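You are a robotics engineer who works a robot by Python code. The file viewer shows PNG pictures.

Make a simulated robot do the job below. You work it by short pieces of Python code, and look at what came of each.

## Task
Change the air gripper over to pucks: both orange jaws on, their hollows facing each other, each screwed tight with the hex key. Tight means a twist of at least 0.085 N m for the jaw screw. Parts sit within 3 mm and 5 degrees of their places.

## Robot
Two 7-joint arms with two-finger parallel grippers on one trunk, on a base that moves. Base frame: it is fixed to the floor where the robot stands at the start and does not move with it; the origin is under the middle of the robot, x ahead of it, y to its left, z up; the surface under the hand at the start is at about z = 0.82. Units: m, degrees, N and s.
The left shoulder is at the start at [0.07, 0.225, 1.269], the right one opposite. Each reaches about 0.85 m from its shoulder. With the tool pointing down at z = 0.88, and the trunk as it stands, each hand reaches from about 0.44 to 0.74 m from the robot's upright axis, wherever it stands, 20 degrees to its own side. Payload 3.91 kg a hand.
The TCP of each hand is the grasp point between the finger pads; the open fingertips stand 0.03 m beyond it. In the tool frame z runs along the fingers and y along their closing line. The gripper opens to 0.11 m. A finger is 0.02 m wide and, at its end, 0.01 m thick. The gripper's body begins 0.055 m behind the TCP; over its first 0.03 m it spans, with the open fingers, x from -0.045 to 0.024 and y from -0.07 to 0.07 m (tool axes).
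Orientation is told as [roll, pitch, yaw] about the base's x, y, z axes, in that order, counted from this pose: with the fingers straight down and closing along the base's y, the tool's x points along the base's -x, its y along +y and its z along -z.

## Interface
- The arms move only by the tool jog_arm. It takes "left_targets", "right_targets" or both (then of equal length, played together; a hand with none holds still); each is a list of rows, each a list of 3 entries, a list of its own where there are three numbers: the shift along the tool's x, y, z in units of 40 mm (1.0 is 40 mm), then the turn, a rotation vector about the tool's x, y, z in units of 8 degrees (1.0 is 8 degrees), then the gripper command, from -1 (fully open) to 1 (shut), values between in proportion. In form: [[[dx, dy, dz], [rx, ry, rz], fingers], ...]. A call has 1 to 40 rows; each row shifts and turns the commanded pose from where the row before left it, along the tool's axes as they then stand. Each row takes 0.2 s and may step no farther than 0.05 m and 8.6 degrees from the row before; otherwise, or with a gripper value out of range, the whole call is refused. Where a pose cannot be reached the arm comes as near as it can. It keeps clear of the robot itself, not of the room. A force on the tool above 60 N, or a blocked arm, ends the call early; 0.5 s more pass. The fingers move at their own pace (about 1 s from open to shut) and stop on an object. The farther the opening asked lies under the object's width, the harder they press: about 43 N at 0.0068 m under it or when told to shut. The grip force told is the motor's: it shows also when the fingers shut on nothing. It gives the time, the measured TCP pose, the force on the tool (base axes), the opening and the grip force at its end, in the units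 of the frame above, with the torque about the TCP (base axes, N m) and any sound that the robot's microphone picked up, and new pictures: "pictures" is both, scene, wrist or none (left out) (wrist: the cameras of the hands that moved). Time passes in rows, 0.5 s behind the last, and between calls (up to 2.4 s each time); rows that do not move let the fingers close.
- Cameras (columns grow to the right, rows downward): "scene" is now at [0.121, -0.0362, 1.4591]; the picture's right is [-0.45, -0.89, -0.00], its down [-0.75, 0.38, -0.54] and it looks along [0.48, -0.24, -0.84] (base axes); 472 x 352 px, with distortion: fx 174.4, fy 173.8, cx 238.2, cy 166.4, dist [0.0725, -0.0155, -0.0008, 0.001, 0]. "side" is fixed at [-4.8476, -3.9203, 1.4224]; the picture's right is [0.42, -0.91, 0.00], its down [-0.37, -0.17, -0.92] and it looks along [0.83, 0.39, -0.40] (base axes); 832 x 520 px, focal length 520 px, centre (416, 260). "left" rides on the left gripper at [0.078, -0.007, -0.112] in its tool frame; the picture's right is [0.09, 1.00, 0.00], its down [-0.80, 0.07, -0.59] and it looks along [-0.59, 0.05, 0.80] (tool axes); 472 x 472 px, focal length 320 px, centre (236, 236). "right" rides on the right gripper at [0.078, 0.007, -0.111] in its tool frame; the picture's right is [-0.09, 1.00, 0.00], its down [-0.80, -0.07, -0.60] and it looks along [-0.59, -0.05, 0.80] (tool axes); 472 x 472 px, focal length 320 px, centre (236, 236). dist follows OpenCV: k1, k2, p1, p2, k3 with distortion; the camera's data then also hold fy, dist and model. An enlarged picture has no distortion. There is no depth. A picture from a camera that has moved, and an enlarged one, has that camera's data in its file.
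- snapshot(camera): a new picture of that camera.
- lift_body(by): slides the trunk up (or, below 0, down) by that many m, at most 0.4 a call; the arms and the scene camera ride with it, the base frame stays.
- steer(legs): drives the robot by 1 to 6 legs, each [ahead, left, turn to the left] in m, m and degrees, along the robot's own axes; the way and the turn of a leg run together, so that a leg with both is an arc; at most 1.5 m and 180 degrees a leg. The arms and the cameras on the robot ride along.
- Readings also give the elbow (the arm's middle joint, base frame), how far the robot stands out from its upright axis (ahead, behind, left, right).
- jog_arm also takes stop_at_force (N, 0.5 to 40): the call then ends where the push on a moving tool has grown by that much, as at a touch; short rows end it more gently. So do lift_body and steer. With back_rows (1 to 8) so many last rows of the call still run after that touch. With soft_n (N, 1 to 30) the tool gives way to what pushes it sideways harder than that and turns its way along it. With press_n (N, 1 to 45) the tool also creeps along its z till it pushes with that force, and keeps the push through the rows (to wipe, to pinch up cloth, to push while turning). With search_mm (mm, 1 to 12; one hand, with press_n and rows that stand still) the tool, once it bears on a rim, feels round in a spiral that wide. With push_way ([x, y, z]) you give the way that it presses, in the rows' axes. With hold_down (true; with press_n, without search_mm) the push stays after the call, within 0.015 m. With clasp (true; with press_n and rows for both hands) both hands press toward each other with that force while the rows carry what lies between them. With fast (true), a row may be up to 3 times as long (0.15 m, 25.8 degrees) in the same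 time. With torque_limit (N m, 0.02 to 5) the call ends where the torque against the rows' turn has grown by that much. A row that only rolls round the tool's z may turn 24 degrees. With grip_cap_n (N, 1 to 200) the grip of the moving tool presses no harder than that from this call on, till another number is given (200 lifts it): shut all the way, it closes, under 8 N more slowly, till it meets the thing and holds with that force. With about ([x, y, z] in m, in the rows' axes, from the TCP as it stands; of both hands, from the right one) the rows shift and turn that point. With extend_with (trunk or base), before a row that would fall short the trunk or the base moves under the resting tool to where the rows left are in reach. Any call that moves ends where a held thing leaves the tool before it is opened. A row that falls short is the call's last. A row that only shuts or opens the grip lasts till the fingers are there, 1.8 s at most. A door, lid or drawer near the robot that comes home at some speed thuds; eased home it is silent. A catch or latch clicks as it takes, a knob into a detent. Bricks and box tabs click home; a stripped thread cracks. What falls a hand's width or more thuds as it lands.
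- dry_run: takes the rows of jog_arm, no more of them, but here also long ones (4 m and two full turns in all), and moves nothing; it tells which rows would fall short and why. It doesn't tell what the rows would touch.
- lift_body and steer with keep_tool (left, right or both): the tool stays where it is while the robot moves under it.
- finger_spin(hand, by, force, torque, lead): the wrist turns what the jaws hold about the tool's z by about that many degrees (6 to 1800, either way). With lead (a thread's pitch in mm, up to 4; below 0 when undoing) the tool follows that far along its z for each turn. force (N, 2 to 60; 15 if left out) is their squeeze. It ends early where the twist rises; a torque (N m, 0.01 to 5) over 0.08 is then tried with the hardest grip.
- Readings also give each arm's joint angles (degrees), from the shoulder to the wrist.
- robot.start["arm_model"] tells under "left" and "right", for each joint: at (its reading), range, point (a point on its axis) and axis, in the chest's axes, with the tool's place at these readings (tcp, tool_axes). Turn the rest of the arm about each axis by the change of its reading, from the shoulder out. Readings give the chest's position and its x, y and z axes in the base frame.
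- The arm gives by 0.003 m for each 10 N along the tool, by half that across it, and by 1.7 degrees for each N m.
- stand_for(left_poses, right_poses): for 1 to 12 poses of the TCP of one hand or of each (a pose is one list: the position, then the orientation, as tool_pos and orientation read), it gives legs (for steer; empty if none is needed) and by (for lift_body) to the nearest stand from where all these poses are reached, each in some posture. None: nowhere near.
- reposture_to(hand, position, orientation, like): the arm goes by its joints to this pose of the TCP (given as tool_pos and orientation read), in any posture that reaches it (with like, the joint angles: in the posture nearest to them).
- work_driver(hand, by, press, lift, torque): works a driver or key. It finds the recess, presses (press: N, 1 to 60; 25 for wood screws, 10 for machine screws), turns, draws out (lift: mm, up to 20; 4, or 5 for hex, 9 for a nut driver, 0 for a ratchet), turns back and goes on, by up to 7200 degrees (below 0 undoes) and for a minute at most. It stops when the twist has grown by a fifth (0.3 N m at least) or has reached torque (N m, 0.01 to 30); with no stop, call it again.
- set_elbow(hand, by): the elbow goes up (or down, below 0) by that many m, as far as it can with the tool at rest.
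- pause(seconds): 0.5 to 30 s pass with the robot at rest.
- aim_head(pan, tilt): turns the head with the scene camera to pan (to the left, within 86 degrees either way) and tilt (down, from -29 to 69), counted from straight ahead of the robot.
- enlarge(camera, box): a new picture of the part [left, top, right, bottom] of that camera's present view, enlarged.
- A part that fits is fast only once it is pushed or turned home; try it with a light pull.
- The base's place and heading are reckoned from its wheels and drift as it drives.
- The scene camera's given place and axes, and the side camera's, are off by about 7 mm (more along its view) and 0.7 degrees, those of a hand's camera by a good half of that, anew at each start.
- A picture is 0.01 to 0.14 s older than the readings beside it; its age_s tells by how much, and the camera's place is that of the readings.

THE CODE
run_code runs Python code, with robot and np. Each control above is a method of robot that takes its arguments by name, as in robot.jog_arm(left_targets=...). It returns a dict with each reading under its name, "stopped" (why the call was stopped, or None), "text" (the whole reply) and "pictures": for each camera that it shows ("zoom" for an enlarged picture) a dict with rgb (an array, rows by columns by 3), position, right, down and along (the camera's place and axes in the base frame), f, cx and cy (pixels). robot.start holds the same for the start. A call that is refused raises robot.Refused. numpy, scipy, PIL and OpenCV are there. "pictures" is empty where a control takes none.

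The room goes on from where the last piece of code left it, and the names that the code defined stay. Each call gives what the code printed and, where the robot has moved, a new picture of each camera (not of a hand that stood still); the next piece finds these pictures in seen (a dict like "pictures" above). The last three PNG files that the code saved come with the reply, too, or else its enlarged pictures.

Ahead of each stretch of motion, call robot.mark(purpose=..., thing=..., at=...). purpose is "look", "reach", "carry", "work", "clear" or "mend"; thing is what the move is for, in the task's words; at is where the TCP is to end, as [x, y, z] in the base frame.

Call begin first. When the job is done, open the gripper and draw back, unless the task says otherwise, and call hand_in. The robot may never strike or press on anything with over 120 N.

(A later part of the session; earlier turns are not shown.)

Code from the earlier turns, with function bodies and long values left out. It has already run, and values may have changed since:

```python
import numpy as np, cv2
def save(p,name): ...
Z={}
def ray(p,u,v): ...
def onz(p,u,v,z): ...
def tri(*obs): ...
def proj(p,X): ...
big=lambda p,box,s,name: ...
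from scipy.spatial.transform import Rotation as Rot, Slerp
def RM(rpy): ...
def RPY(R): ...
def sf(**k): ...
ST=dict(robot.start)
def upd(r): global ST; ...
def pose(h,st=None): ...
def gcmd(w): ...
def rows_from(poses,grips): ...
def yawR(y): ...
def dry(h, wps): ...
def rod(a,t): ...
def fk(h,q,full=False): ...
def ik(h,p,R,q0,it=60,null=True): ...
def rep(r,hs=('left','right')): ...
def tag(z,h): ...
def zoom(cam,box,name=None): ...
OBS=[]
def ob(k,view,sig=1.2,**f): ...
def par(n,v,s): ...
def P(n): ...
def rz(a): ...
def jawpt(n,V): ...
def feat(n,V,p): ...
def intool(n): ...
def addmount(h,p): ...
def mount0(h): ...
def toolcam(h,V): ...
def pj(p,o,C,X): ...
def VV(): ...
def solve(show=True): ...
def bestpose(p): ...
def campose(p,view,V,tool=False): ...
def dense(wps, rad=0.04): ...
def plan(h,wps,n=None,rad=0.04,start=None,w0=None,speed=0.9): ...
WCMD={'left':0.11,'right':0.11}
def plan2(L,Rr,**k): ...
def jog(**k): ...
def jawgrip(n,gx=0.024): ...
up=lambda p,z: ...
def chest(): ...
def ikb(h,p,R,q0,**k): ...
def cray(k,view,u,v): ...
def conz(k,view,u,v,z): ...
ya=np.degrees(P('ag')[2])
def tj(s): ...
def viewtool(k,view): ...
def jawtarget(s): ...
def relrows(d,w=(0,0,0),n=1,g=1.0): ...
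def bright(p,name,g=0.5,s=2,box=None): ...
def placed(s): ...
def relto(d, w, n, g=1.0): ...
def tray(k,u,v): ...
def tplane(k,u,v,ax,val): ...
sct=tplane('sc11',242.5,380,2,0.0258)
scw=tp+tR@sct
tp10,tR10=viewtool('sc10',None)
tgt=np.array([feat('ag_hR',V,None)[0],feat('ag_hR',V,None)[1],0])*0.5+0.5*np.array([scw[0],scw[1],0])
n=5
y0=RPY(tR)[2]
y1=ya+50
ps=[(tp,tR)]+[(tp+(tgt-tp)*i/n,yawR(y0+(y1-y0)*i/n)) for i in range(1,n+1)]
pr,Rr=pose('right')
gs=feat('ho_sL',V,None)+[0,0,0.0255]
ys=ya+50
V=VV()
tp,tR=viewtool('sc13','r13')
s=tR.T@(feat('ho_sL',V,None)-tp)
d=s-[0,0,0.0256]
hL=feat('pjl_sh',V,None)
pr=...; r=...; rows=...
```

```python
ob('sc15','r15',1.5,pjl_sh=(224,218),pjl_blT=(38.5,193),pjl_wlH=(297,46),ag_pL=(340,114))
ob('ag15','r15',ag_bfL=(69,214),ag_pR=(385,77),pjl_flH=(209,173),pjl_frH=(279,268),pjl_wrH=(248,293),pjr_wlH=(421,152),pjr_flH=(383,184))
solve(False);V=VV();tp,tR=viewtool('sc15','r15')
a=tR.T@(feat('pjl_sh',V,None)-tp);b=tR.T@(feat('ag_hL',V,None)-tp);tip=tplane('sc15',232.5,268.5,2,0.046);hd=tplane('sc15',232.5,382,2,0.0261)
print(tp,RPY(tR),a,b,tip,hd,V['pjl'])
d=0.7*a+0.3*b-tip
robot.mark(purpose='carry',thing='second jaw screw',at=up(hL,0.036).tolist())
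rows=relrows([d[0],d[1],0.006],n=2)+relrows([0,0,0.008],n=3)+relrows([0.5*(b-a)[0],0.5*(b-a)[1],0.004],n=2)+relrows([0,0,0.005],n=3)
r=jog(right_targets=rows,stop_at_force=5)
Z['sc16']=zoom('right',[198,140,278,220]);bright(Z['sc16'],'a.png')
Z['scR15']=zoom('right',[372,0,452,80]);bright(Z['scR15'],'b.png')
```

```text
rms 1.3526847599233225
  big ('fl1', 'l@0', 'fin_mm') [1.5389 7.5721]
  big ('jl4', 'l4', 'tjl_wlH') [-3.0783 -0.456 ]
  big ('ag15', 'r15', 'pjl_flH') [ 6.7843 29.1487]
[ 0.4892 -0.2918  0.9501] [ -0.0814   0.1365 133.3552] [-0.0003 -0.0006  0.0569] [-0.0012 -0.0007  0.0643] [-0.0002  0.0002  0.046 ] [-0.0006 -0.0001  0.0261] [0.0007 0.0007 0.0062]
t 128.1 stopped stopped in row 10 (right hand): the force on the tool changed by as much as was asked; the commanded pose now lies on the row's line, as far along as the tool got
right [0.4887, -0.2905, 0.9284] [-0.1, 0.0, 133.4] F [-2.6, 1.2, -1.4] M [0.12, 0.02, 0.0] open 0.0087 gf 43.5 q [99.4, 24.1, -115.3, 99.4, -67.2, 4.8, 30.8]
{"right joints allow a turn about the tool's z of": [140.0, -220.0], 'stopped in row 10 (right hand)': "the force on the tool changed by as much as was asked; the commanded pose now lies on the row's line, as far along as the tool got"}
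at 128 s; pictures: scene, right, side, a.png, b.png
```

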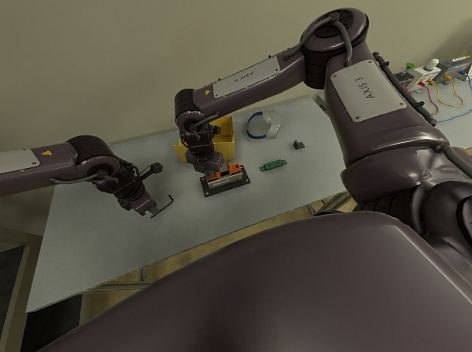

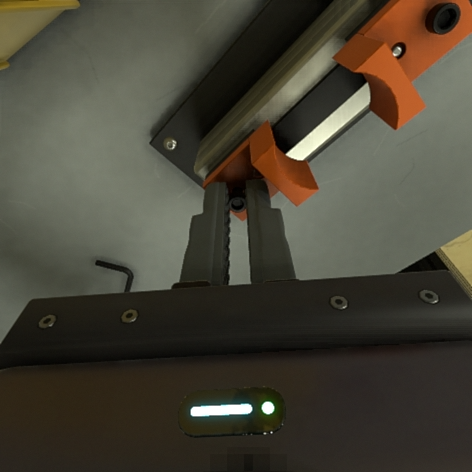

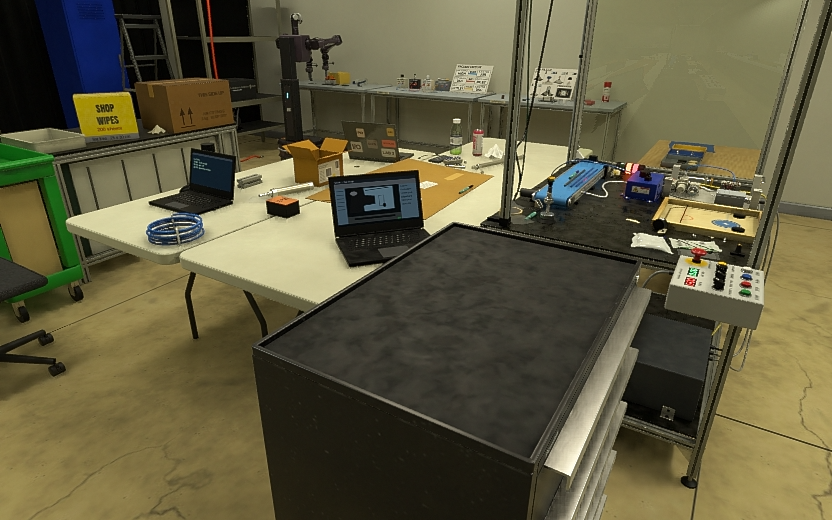

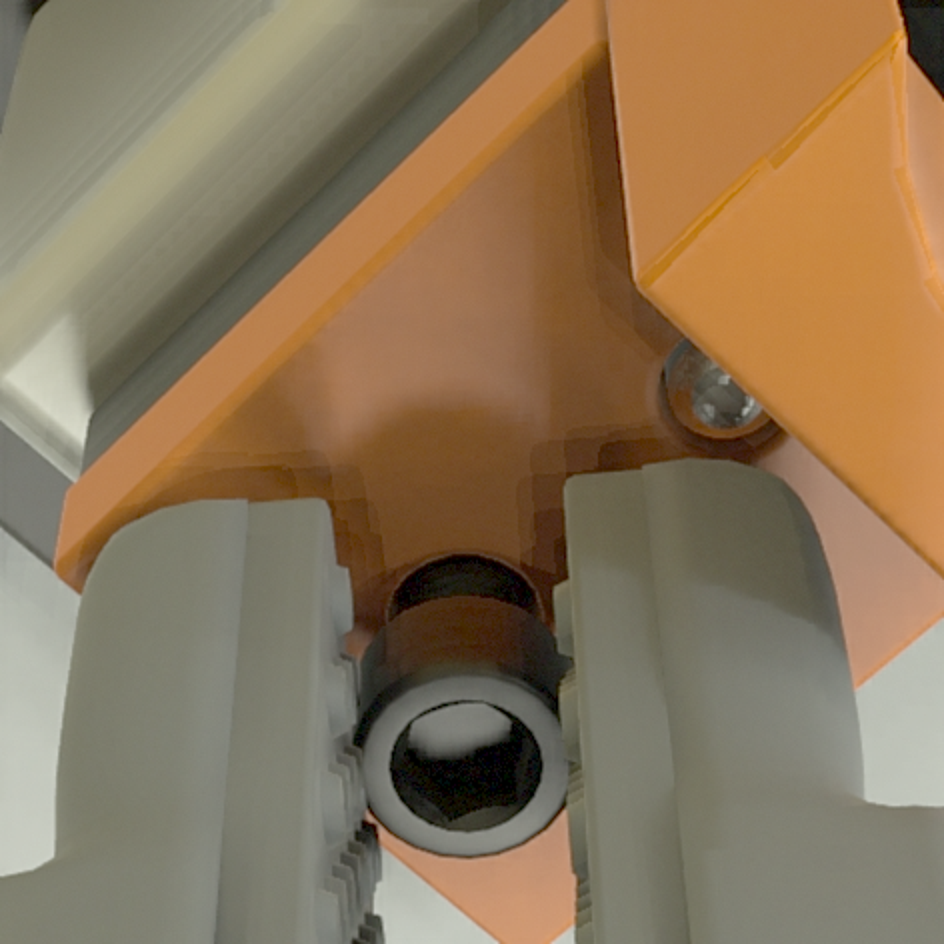

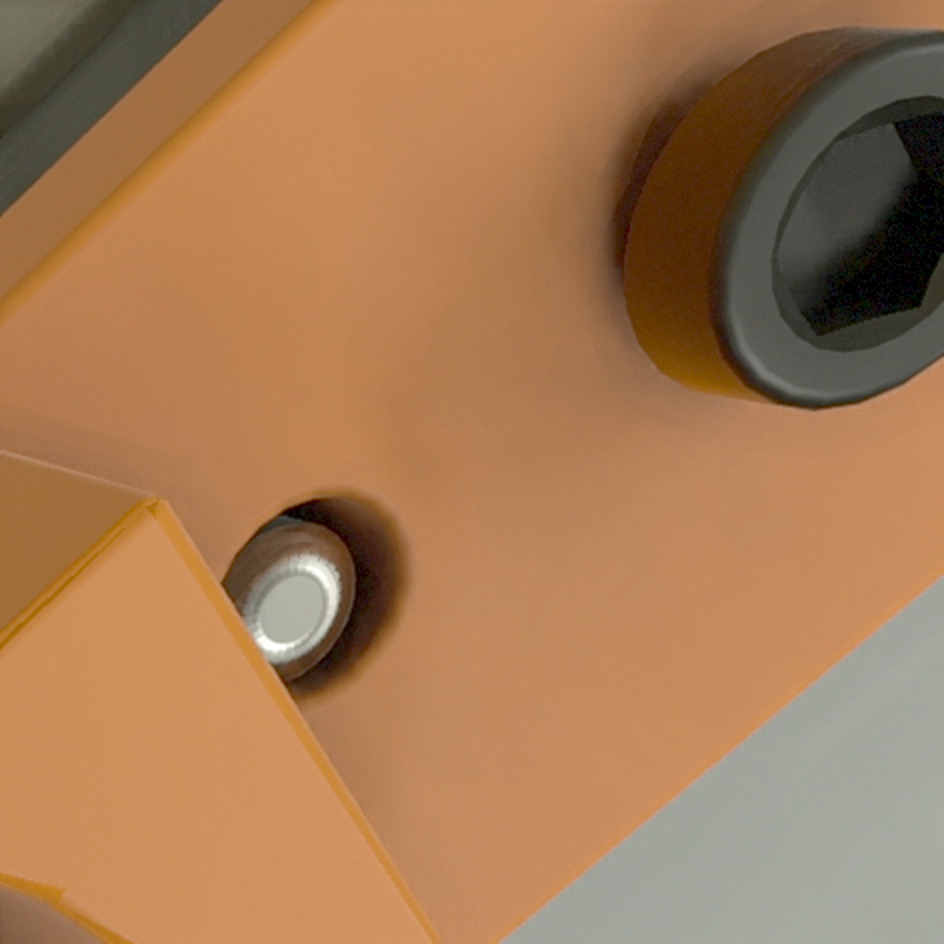

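```python
OBS[:]=[o for o in OBS if not(o[0]=='ag15' and o[2]=='pjl_flH')]
ob('ag15','r15',pjl_fl0=(209,173))
robot.mark(purpose='work',thing='second jaw screw',at=ST['right_tool_pos'])
r=robot.finger_spin(hand='right',by=1000,force=15,torque=0.04,lead=1.0);rep(r,['right'])
Z['sc17']=zoom('right',[198,140,278,220]);bright(Z['sc17'],'a.png')
Z['ag17s']=zoom('scene',[198,155,250,194]);bright(Z['ag17s'],'b.png',0.6)
Z['key17']=zoom('left',[170,20,270,120]);bright(Z['key17'],'c.png',0.55)
```

```text
t 190.2 stopped None
right [0.4892, -0.2923, 0.9258] [0.2, 0.3, 33.5] F [-0.2, 0.1, 0.1] M [0.01, -0.01, -0.03] open 0.0164 gf 0.1 q [82.9, 27.6, -93.4, 95.6, -84.0, -6.8, 124.1]
{'left_mean force': [0.08, -0.04, -0.03], 'right_mean force': [0.16, 0.27, -0.33], 'fingers rolled': 1000.0, 'strokes': 8}
at 190 s; pictures: scene, right, side, a.png, b.png, c.png
```

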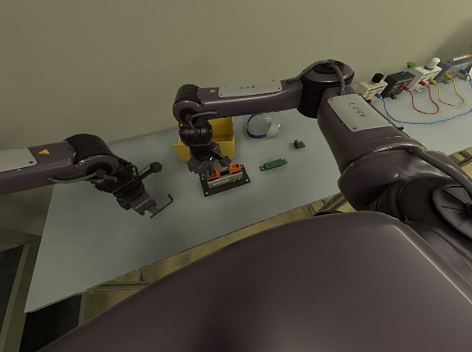

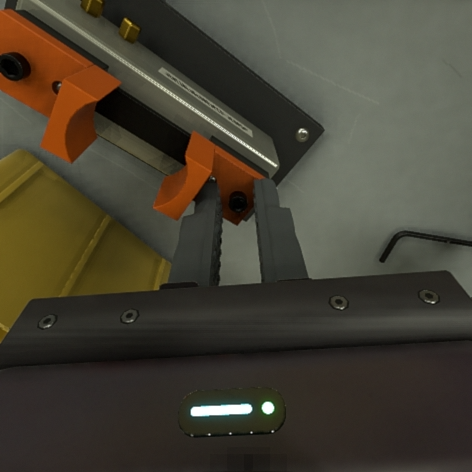

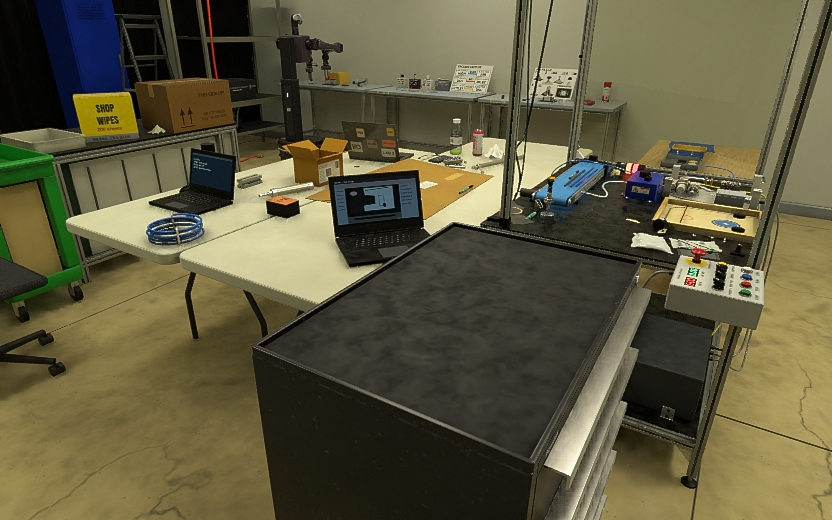

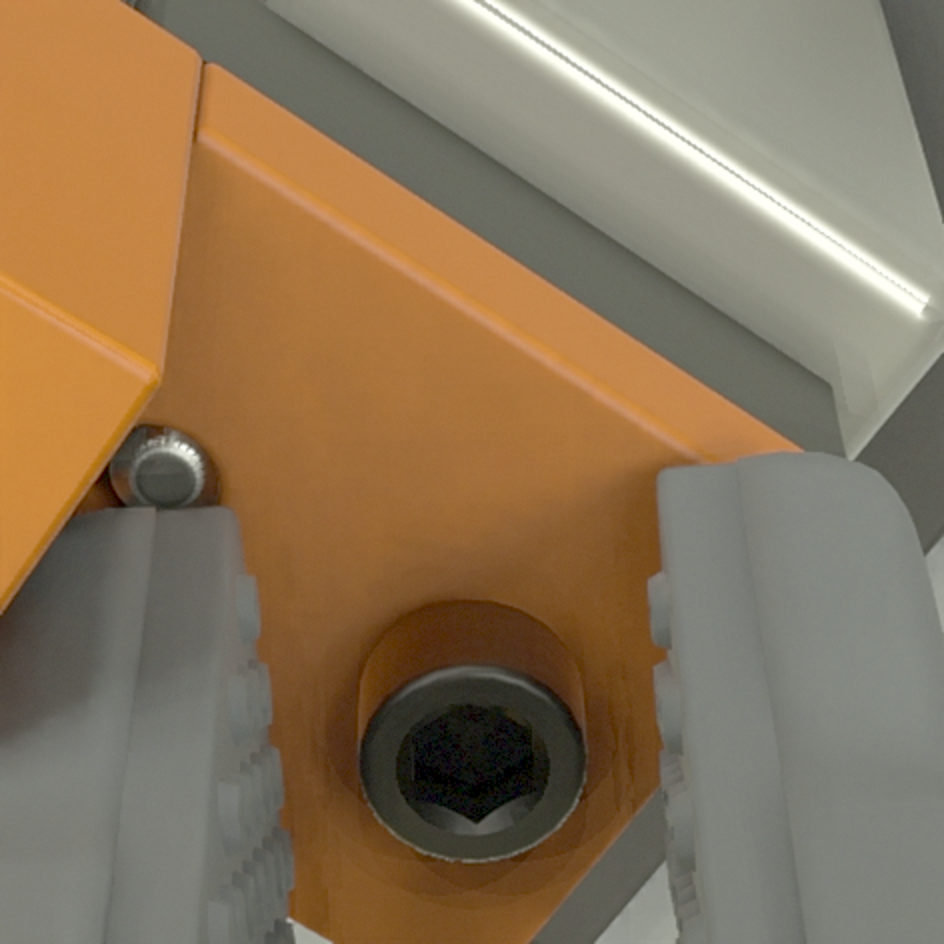

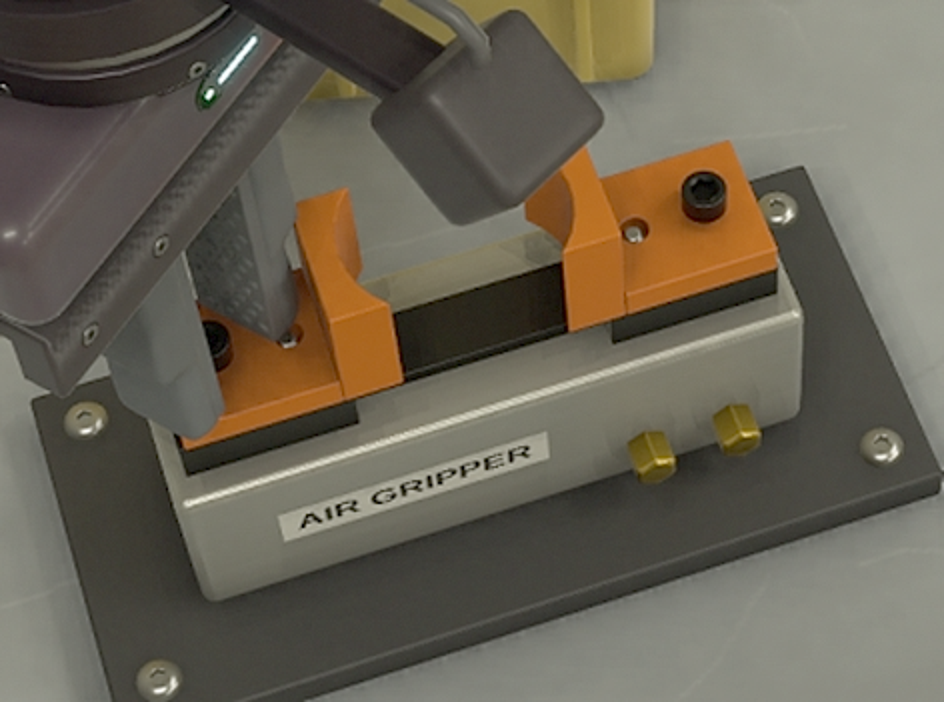

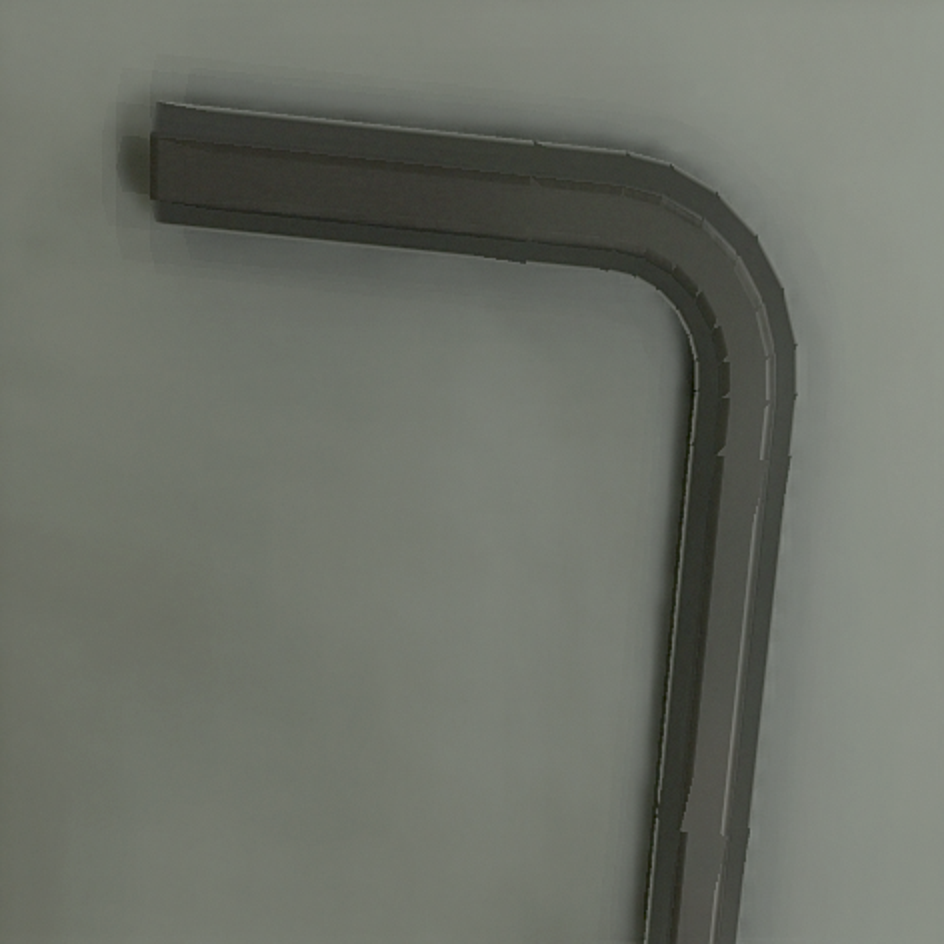

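```python
solve(False);V=VV();tz=V['tz'][0]
Z['key18']=zoom('left',[187,115,287,215]);bright(Z['key18'],'a.png',0.55)
def RL(psi,tilt=0):
    # left hand: fingers toward psi, tilted down from level by tilt; tool x up
    z=np.array([np.cos(np.radians(psi))*np.cos(np.radians(tilt)),np.sin(np.radians(psi))*np.cos(np.radians(tilt)),-np.sin(np.radians(tilt))])
    x=np.array([np.cos(np.radians(psi))*np.sin(np.radians(tilt)),np.sin(np.radians(psi))*np.sin(np.radians(tilt)),np.cos(np.radians(tilt))])
    return np.array([x,np.cross(z,x),z]).T
def partner(pl,Rl):
    zr=-Rl[:,0];xr=Rl[:,1];Rr=np.array([xr,np.cross(zr,xr),zr]).T
    return pl+Rl@[0.060,0,0.028],Rr
for key,psi,tilt in [((0.47,-0.2,0.96),-72,0),((0.47,-0.2,0.96),-50,0),((0.5,-0.2,0.96),-50,0),((0.47,-0.2,0.96),-60,20),((0.47,-0.2,0.96),-72,30),((0.47,-0.2,0.96),-50,30),((0.5,-0.18,1.0),-60,30),((0.5,-0.18,1.0),-60,45)]:
    Rl=RL(psi,tilt);pl=np.array(key)-Rl@[0,0,0.028];pr,Rr=partner(pl,Rl)
    q=np.array(ST['left_joint angles']);p0,Ra=pose('left');rv=Rot.from_matrix(Ra.T@Rl).as_rotvec()
    for s in np.linspace(0.2,1,5): q,e,mg=ikb('left',p0+(pl-p0)*s,Ra@Rot.from_rotvec(rv*s).as_matrix(),q,it=25)
    q2,e2,mg2=ikb('right',pr,Rr,ST['right_joint angles'])
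    print(key,psi,tilt,'L',np.round(q),round(e,4),round(mg.min()),'R',np.round(q2),round(e2,4),round(mg2.min()),np.round(RPY(Rr)))
```

```text
rms 0.6119679944938795
  big ('fl1', 'l@0', 'fin_mm') [1.5292 7.5888]
  big ('jl4', 'l4', 'tjl_wlH') [-3.0621 -0.4279]
(0.47, -0.2, 0.96) -72 0 L [  46.   57.  -94.  107.   17.   27. -128.] 0.0 37 R [ 114.   10. -114.   98.  -68.   20.  159.] 0.0 13 [ 0.  0. 18.]
(0.47, -0.2, 0.96) -50 0 L [  38.   55.  -99.  115.   38.    4. -136.] 0.0 29 R [ 116.    9. -116.   99.  -65.   22.  139.] 0.0 19 [ 0.  0. 40.]
(0.5, -0.2, 0.96) -50 0 L [  41.   53.  -97.  111.   36.    4. -132.] 0.0 33 R [ 115.    7. -118.   92.  -65.   24.  134.] 0.0 19 [ 0.  0. 40.]
(0.47, -0.2, 0.96) -60 20 L [  53.   62.  -95.  123.    5.   -6. -124.] 0.0 21 R [ 105.   26. -108.   97.  -62.   26.  135.] 0.0 22 [20.  0. 30.]
(0.47, -0.2, 0.96) -72 30 L [  64.   60.  -92.  119.  -17.    1. -118.] 0.0 25 R [ 94.  37. -98. 101. -61.  22. 141.] 0.0 23 [30.  0. 18.]
(0.47, -0.2, 0.96) -50 30 L [  58.   60.  -95.  129.   -3.  -28. -114.] 0.0 15 R [ 103.   25. -111.   89.  -60.   39.  119.] 0.0 24 [30.  0. 40.]
(0.5, -0.18, 1.0) -60 30 L [  68.   64.  -91.  125.  -17.   -9. -108.] 0.0 19 R [ 105.   24. -107.   86.  -61.   39.  130.] 0.0 23 [30.  0. 30.]
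(0.5, -0.18, 1.0) -60 45 L [ 81.  56. -91. 123. -40. -11. -91.] 0.0 21 R [  96.   29. -103.   81.  -58.   48.  123.] 0.0 26 [45.  0. 30.]
at 190 s; pictures: a.png
```

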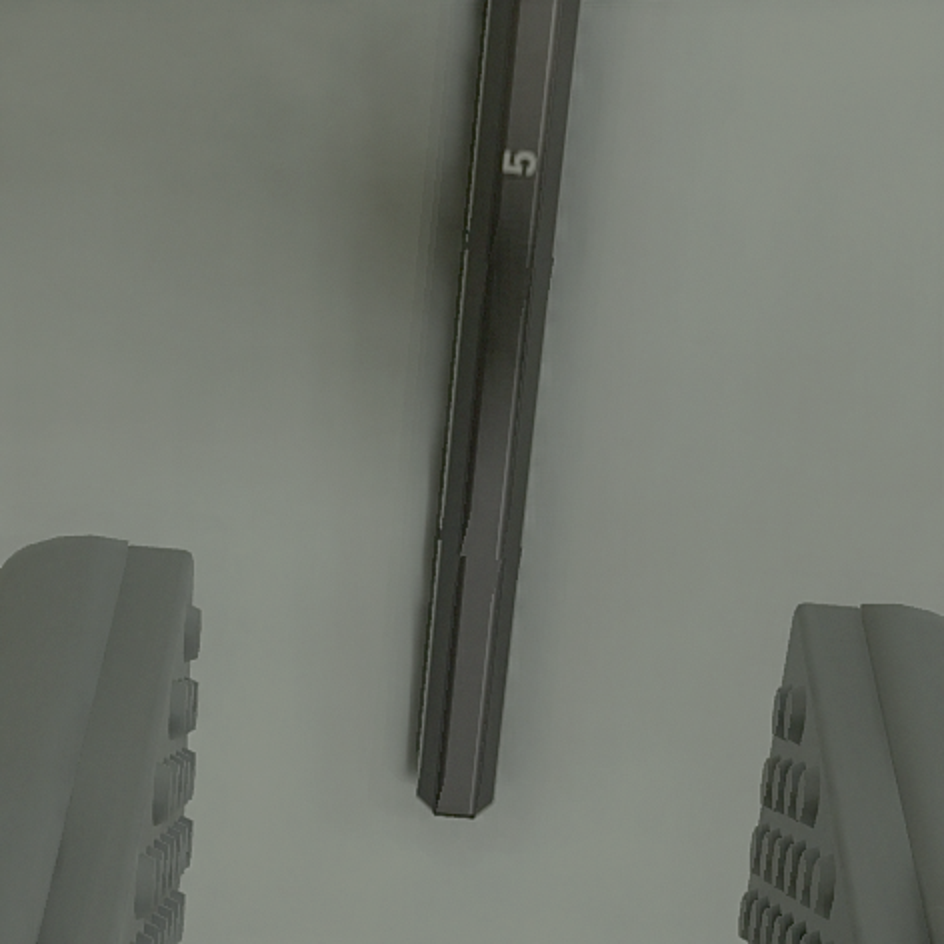

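```python
zt=tz+0.005
A=conz('key18',None,227.5,408,zt);B=conz('key17',None,372.5,230,zt);S1=conz('key17',None,76.5,83,zt);S2=conz('key17',None,267,106,zt);M5=conz('key18',None,259.5,81.5,zt)
u=(A-B)/np.linalg.norm(A-B);K0=B+u*((S2-B)@u)
print(A,B,S1,S2,K0,'dir',np.degrees(np.arctan2(u[1],u[0])),'L',np.linalg.norm(A-K0),'S',np.linalg.norm(S1-K0),np.degrees(np.arctan2(*(S1-S2)[1::-1])),'5 at',(M5-K0)@u)
tp,tR=viewtool('key18',None);print(tp,RPY(tR),ST['left_tool_pos'])
KEY0=(K0.copy(),u.copy())
gk=K0+u*0.062;gk[2]=tz+0.031;yk=np.degrees(np.arctan2(u[1],u[0]));print(gk,yk,tR.T@(gk-tp))
```

```text
[ 0.463  -0.0443  0.8232] [ 0.4867 -0.1214  0.8232] [ 0.5215 -0.1223  0.8232] [ 0.5019 -0.128   0.8232] [ 0.4898 -0.1317  0.8232] dir 107.0824229872277 L 0.09147340274655734 S 0.03302323254795629 16.418746111372432 5 at 0.04454743308795698
[ 0.4725 -0.0719  0.8978] [  0.3172   0.1942 107.3921] [0.4723, -0.0723, 0.8979]
[ 0.4716 -0.0725  0.8492] 107.0824229872277 [0.0001 0.0008 0.0486]
at 190 s; pictures: none, as the robot has not moved
```

```python
robot.mark(purpose='reach',thing='hex key',at=gk.tolist())
Rk=yawR(yk);ps=[(tp,tR)]+[(tp+(up(gk,0.008)-tp)*i/4,tR@Rot.from_rotvec(Rot.from_matrix(tR.T@Rk).as_rotvec()*i/4).as_matrix()) for i in range(1,5)]
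rows=rows_from(ps,[gcmd(0.022)]*4)+relrows([0,0,0.012],n=8,g=gcmd(0.022))+relrows([0,0,-0.0006],g=gcmd(0.022))
r=jog(left_targets=rows,stop_at_force=3,back_rows=1)
Z['key19']=zoom('left',[187,135,287,235]);bright(Z['key19'],'a.png',0.55)
```

```text
t 194.3 stopped None
left [0.4721, -0.0735, 0.8523] [0.2, -0.1, 107.3] F [-0.1, 0.4, 0.2] M [0.0, 0.01, 0.02] open 0.0223 gf 0.1 q [94.2, 27.6, -125.2, 99.3, -56.6, -1.5, -92.4]
{"left joints allow a turn about the tool's z of": [90.0, -280.0], 'a touch in row 11; it went on from row 13': ''}
at 194 s; pictures: scene, left, side, a.png
```

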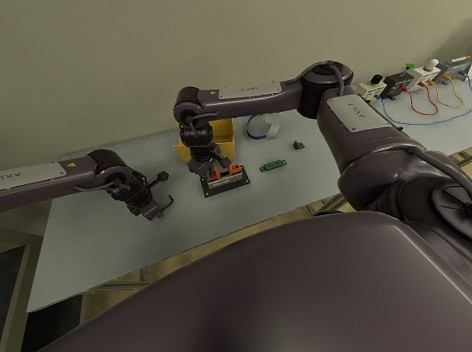

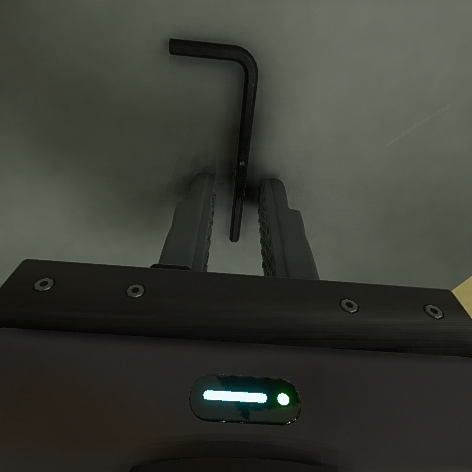

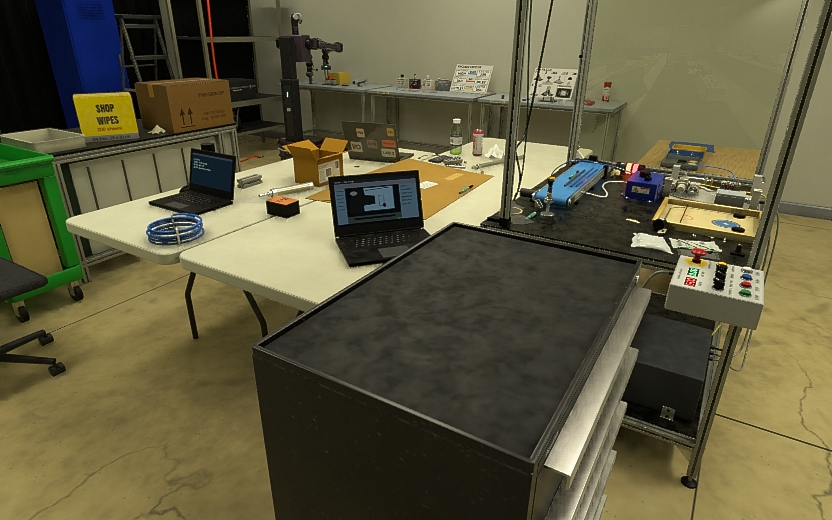

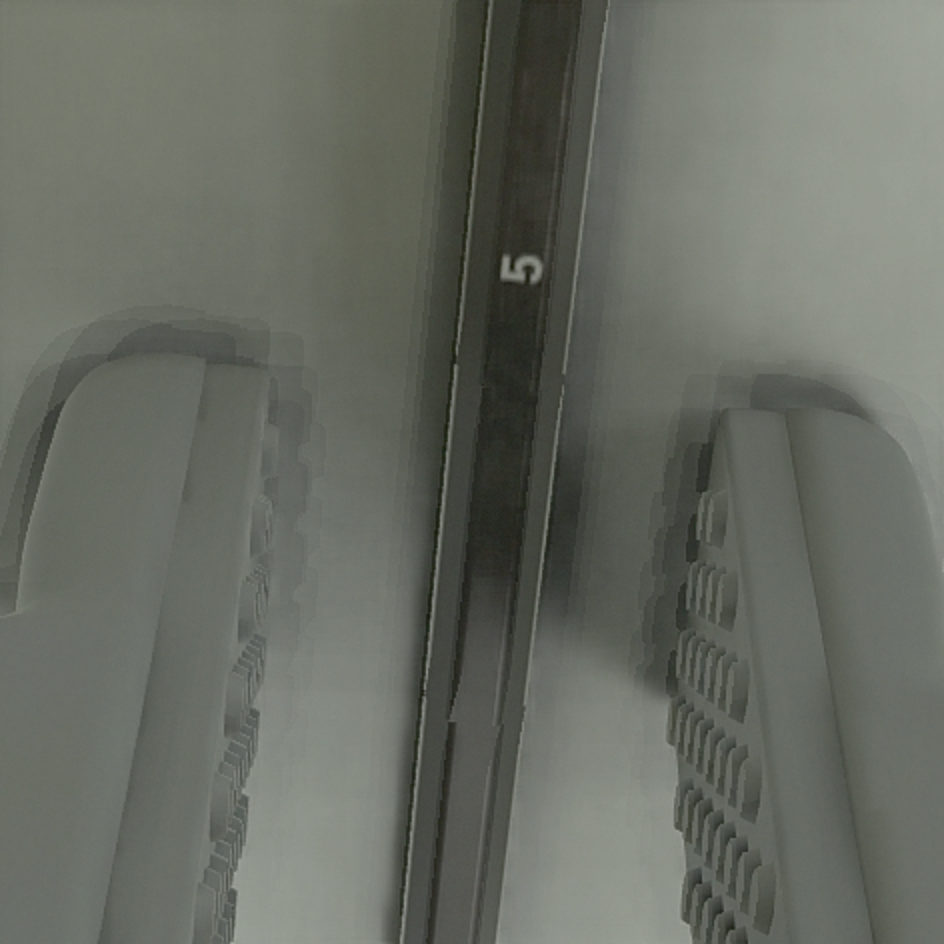

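```python
Z['key19b']=zoom('left',[163,25,263,125]);bright(Z['key19b'],'a.png',0.55)
Z['key19c']=zoom('left',[187,160,287,260]);bright(Z['key19c'],'b.png',0.55)
print(viewtool('key19',None)[0])
```

```text
[ 0.4722 -0.0735  0.8523]
at 194 s; pictures: a.png, b.png
```

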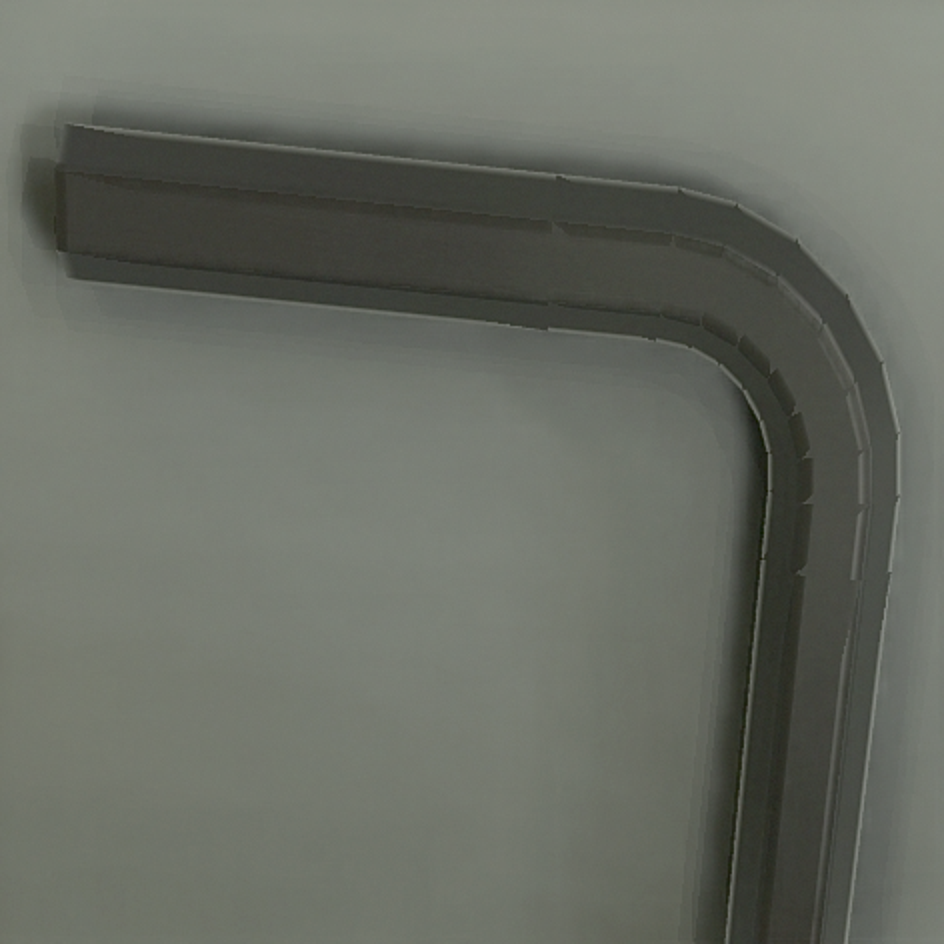

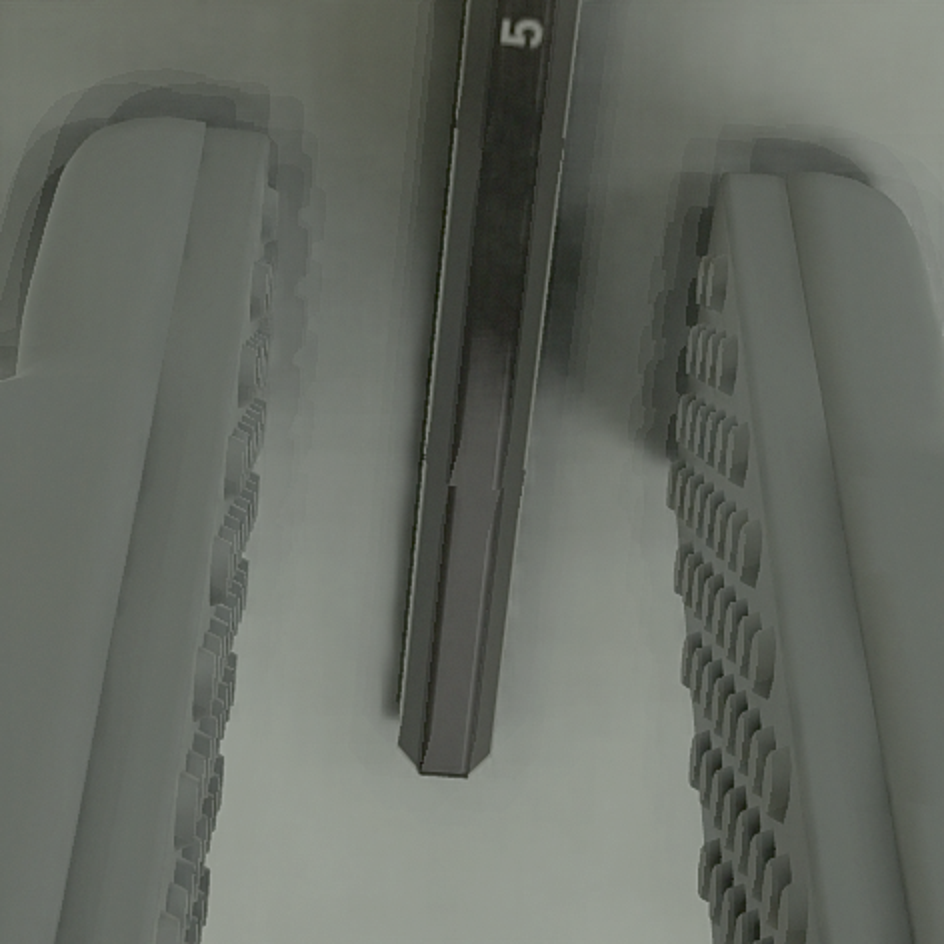

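```python
for z in (0.025,0.026,0.027,0.028,0.029):
    a=tplane('key19c',222,387.5,2,z);s=tplane('key19b',28,105,2,z);b=tplane('key19b',415,289,2,z);m=tplane('key19c',260.5,16,2,z)
    print(z,a,b,s,np.linalg.norm(a-s),np.linalg.norm(a-b))
print(np.linalg.norm(A-S1),np.linalg.norm(A-B))
```

```text
0.025 [-0.0263  0.0003  0.025 ] [0.0524 0.0006 0.025 ] [ 0.0632 -0.0317  0.025 ] 0.09500134417795789 0.07870846901198522
0.026 [-0.027   0.0004  0.026 ] [0.0522 0.0007 0.026 ] [ 0.063  -0.0318  0.026 ] 0.0956847147459387 0.07927464048712633
0.027 [-0.0278  0.0004  0.027 ] [0.052  0.0007 0.027 ] [ 0.0629 -0.032   0.027 ] 0.09636808531391954 0.0798408119622674
0.028 [-0.0286  0.0005  0.028 ] [0.0518 0.0008 0.028 ] [ 0.0628 -0.0322  0.028 ] 0.09705145588190034 0.0804069834374085
0.029 [-0.0293  0.0005  0.029 ] [0.0517 0.0008 0.029 ] [ 0.0627 -0.0324  0.029 ] 0.09773482644988117 0.0809731549125496
0.0974736323823121 0.08066803737967387
at 194 s; pictures: none, as the robot has not moved
```

```python
r=jog(left_targets=relrows([0,0.0005,0.002],n=2,g=gcmd(0.014))+relrows([0,0,0],g=gcmd(0.014))+relrows([0,0,0],g=1))
Z['key20b']=zoom('left',[163,25,263,125]);bright(Z['key20b'],'a.png',0.55)
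Z['key20c']=zoom('left',[187,160,287,260]);bright(Z['key20c'],'b.png',0.55)
```

```text
t 195.4 stopped None
left [0.4707, -0.0728, 0.85] [0.1, 0.0, 107.0] F [-0.3, 0.7, 2.2] M [-0.04, -0.04, -0.01] open 0.0045 gf 42.5 q [94.1, 27.6, -125.3, 99.5, -56.3, -1.9, -92.6]
{'left_mean force': [-0.03, 0.3, 2.47], 'right_mean force': [-0.07, 0.2, -0.13], "left joints allow a turn about the tool's z of": [90.0, -280.0]}
at 195 s; pictures: scene, left, side, a.png, b.png
```

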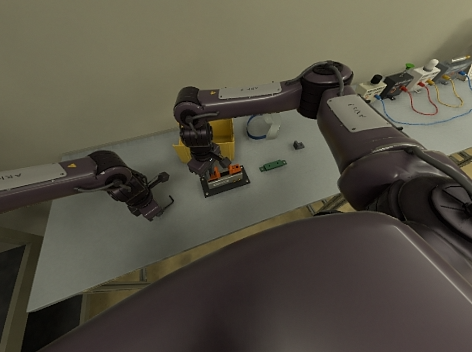

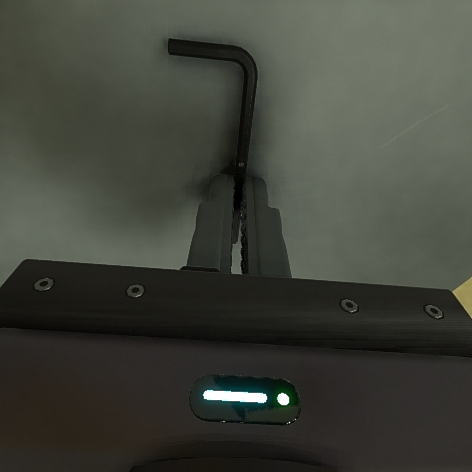

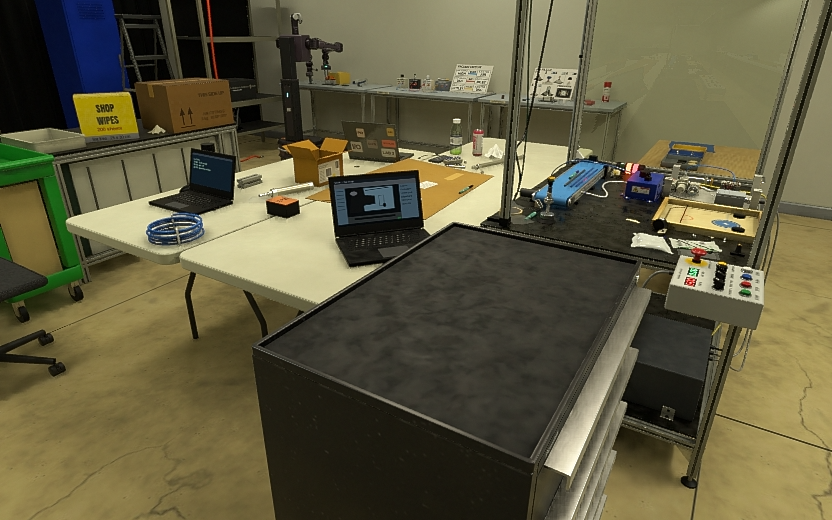

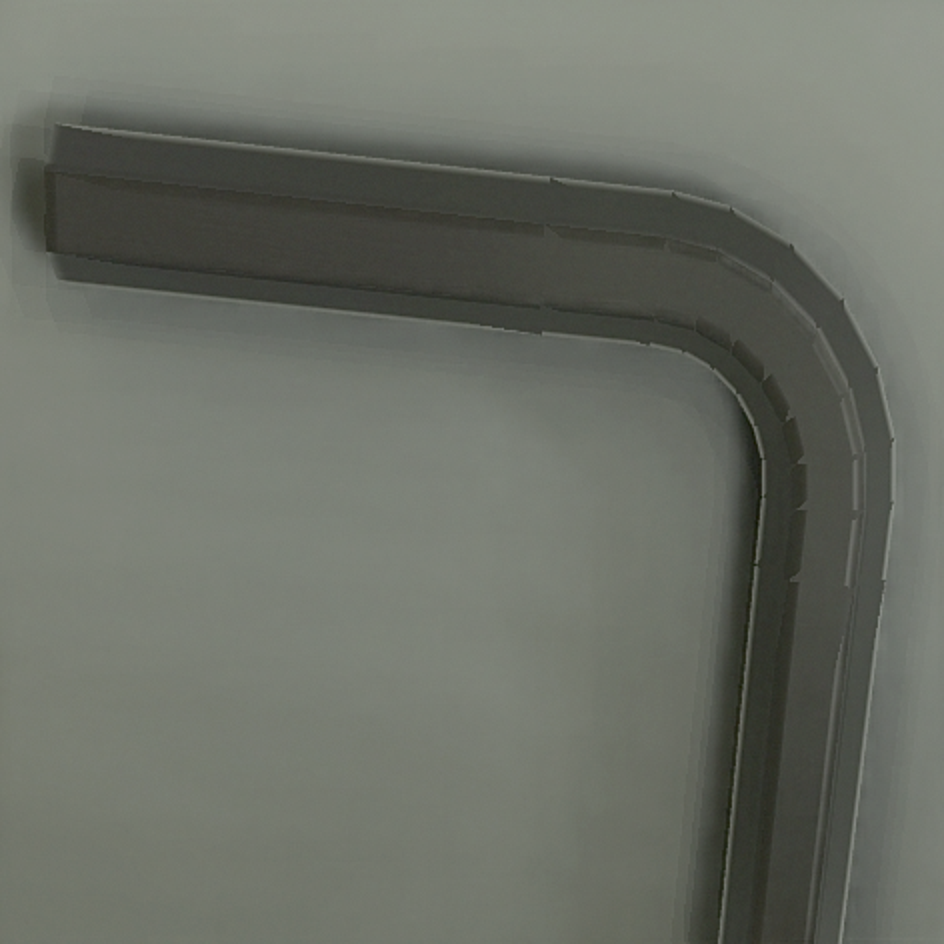

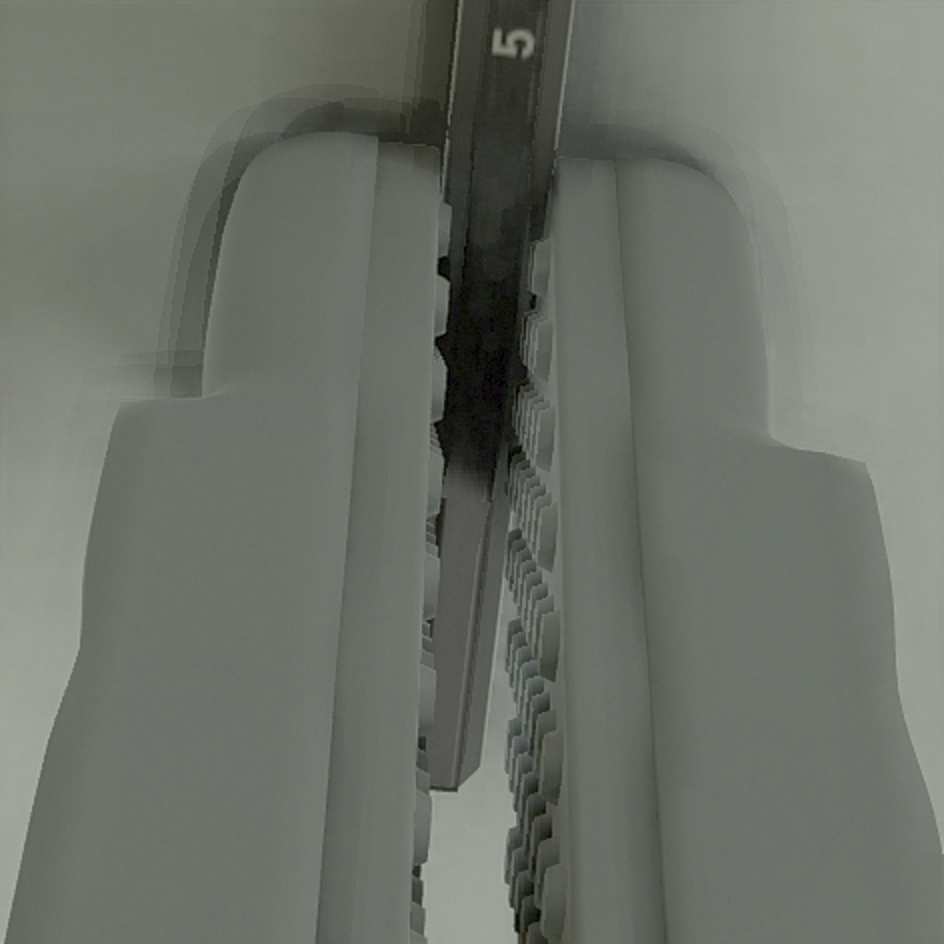

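```python
from scipy.spatial import cKDTree
def boxpts(x,y,z,s=0.008):
    g=np.meshgrid(*[np.linspace(a,b,max(2,int((b-a)/s)+1)) for a,b in(x,y,z)]);return np.stack([a.ravel() for a in g],1)
def handpts(w):
    return np.vstack([boxpts((-.01,.01),(w/2,w/2+.012),(0,.03),.004),boxpts((-.01,.01),(-w/2-.012,-w/2),(0,.03),.004),boxpts((-.012,.012),(-w/2-.02,w/2+.02),(-.055,0)),boxpts((-.045,.03),(-.075,.075),(-.13,-.055)),boxpts((-.05,.05),(-.05,.05),(-.25,-.13),.012),boxpts((.03,.12),(-.03,.03),(-.155,-.10))])
keyL=np.vstack([np.outer(np.linspace(-0.03,0.062,30),[1,0,0])+[0,0,0.029],np.outer(np.linspace(0,0.033,12),[0,-1,0])+[0.062,0,0.029]])
def rollout(h,rows):
    p,R=pose(h);out=[(p,R)]
    for d,w,g in rows:
        p=p+R@(np.array(d)*0.04);R=R@Rot.from_rotvec(np.array(w)*8,degrees=True).as_matrix();out.append((p,R))
    return out
def clear(k,wl=0.005,wr=0.025,extraL=keyL,extraR=None):
    n=max(len(v) for v in k.values())
    a=rollout('left',k.get('left_targets',relrows([0,0,0],n=n)));b=rollout('right',k.get('right_targets',relrows([0,0,0],n=n)));res=[]
    HL=handpts(wl);HR=handpts(wr)
    if extraL is not None: HL=np.vstack([HL,extraL])
    if extraR is not None: HR=np.vstack([HR,extraR])
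    for (p,R),(q,Q) in zip(a,b):
        A_=HL@R.T+p;B_=HR@Q.T+q;res.append((round(cKDTree(A_).query(B_)[0].min(),3),round(A_[:,2].min(),3)))
    return res
PICKL=pose('left')
psi=-55;Rl=RL(psi);MEET=np.array([0.48,-0.20,0.96]);plm=MEET-Rl@[0,0,0.029];prm,Rrm=partner(plm,Rl)
pl,Rl0=pose('left');pr,Rr0=pose('right');WCMD['right']=0.0164
def Rmix(a,b,s): return a@Rot.from_rotvec(Rot.from_matrix(a.T@b).as_rotvec()*s).as_matrix()
Lw=[(up(pl,0.05),Rmix(Rl0,Rl,0.06),0),(plm+[-0.005,0.05,0],Rmix(Rl0,Rl,0.8),0),(plm,Rl,0)]
Rw=[(up(pr,0.14),Rr0,0.02),(up(prm,0.05),Rrm,0.026)]
k=plan2(Lw,Rw,rad=0.03,speed=0.6)
print(len(k['left_targets']),robot.dry_run(**k)['text']);print(clear(k));print(prm,RPY(Rrm))
```

```text
21 every row is in reach
[(np.float64(0.01), np.float64(0.82)), (np.float64(0.013), np.float64(0.832)), (np.float64(0.016), np.float64(0.853)), (np.float64(0.021), np.float64(0.867)), (np.float64(0.027), np.float64(0.872)), (np.float64(0.035), np.float64(0.874)), (np.float64(0.042), np.float64(0.877)), (np.float64(0.051), np.float64(0.88)), (np.float64(0.06), np.float64(0.884)), (np.float64(0.069), np.float64(0.887)), (np.float64(0.079), np.float64(0.891)), (np.float64(0.088), np.float64(0.896)), (np.float64(0.094), np.float64(0.9)), (np.float64(0.098), np.float64(0.905)), (np.float64(0.089), np.float64(0.911)), (np.float64(0.075), np.float64(0.916)), (np.float64(0.059), np.float64(0.921)), (np.float64(0.041), np.float64(0.924)), (np.float64(0.025), np.float64(0.922)), (np.float64(0.02), np.float64(0.918)), (np.float64(0.02), np.float64(0.913)), (np.float64(0.021), np.float64(0.91))]
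[ 0.4794 -0.1992  1.02  ] [ 0.  0. 35.]
at 195 s; pictures: scene, side
```

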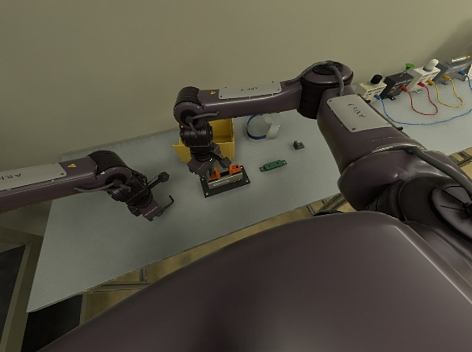

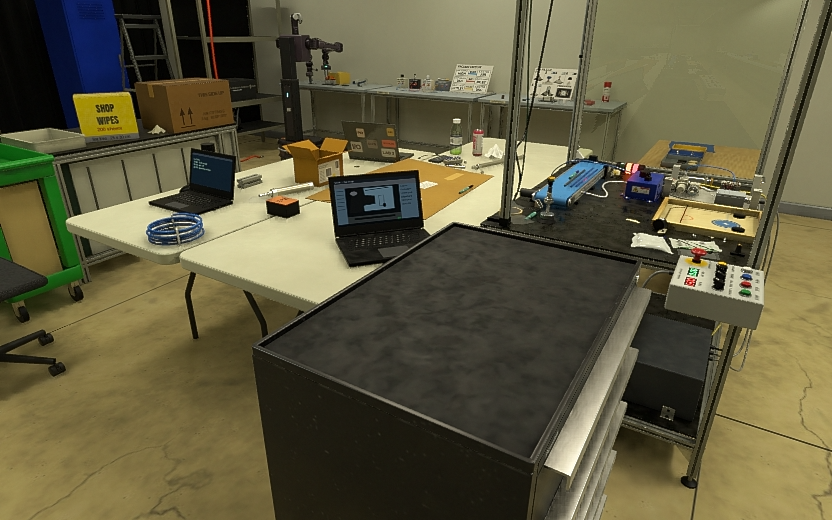

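```python
for i,row in enumerate(k['right_targets']): row[2]=gcmd(0.0164) if i<6 else gcmd(0.026)
robot.mark(purpose='carry',thing='hex key',at=plm.tolist())
r=jog(**k)
Z['key21b']=zoom('left',[163,25,263,125]);bright(Z['key21b'],'a.png',0.55)
Z['key21r']=zoom('right',[166,90,306,230]);bright(Z['key21r'],'b.png',0.55)
Z['key21s']=zoom('scene',[150,130,230,190],'c.png')
```

```text
t 200.8 stopped None
left [0.4637, -0.1782, 0.9595] [-88.6, 89.7, 36.4] F [0.5, 0.5, -0.5] M [-0.01, 0.02, -0.01] open 0.0045 gf 43.4 q [57.8, 51.9, -120.1, 111.1, 45.7, 5.7, -126.9]
right [0.4803, -0.2005, 1.0694] [-0.4, 0.1, 35.0] F [0.7, -0.1, 0.6] M [-0.01, 0.05, 0.01] open 0.0257 gf 0.0 q [119.8, 9.8, -112.5, 97.4, -69.5, 26.5, 141.5]
{"left joints allow a turn about the tool's z of": [50.0, -310.0], "right joints allow a turn about the tool's z of": [30.0, -340.0]}
at 201 s; pictures: scene, right, left, side, a.png, b.png, c.png
```

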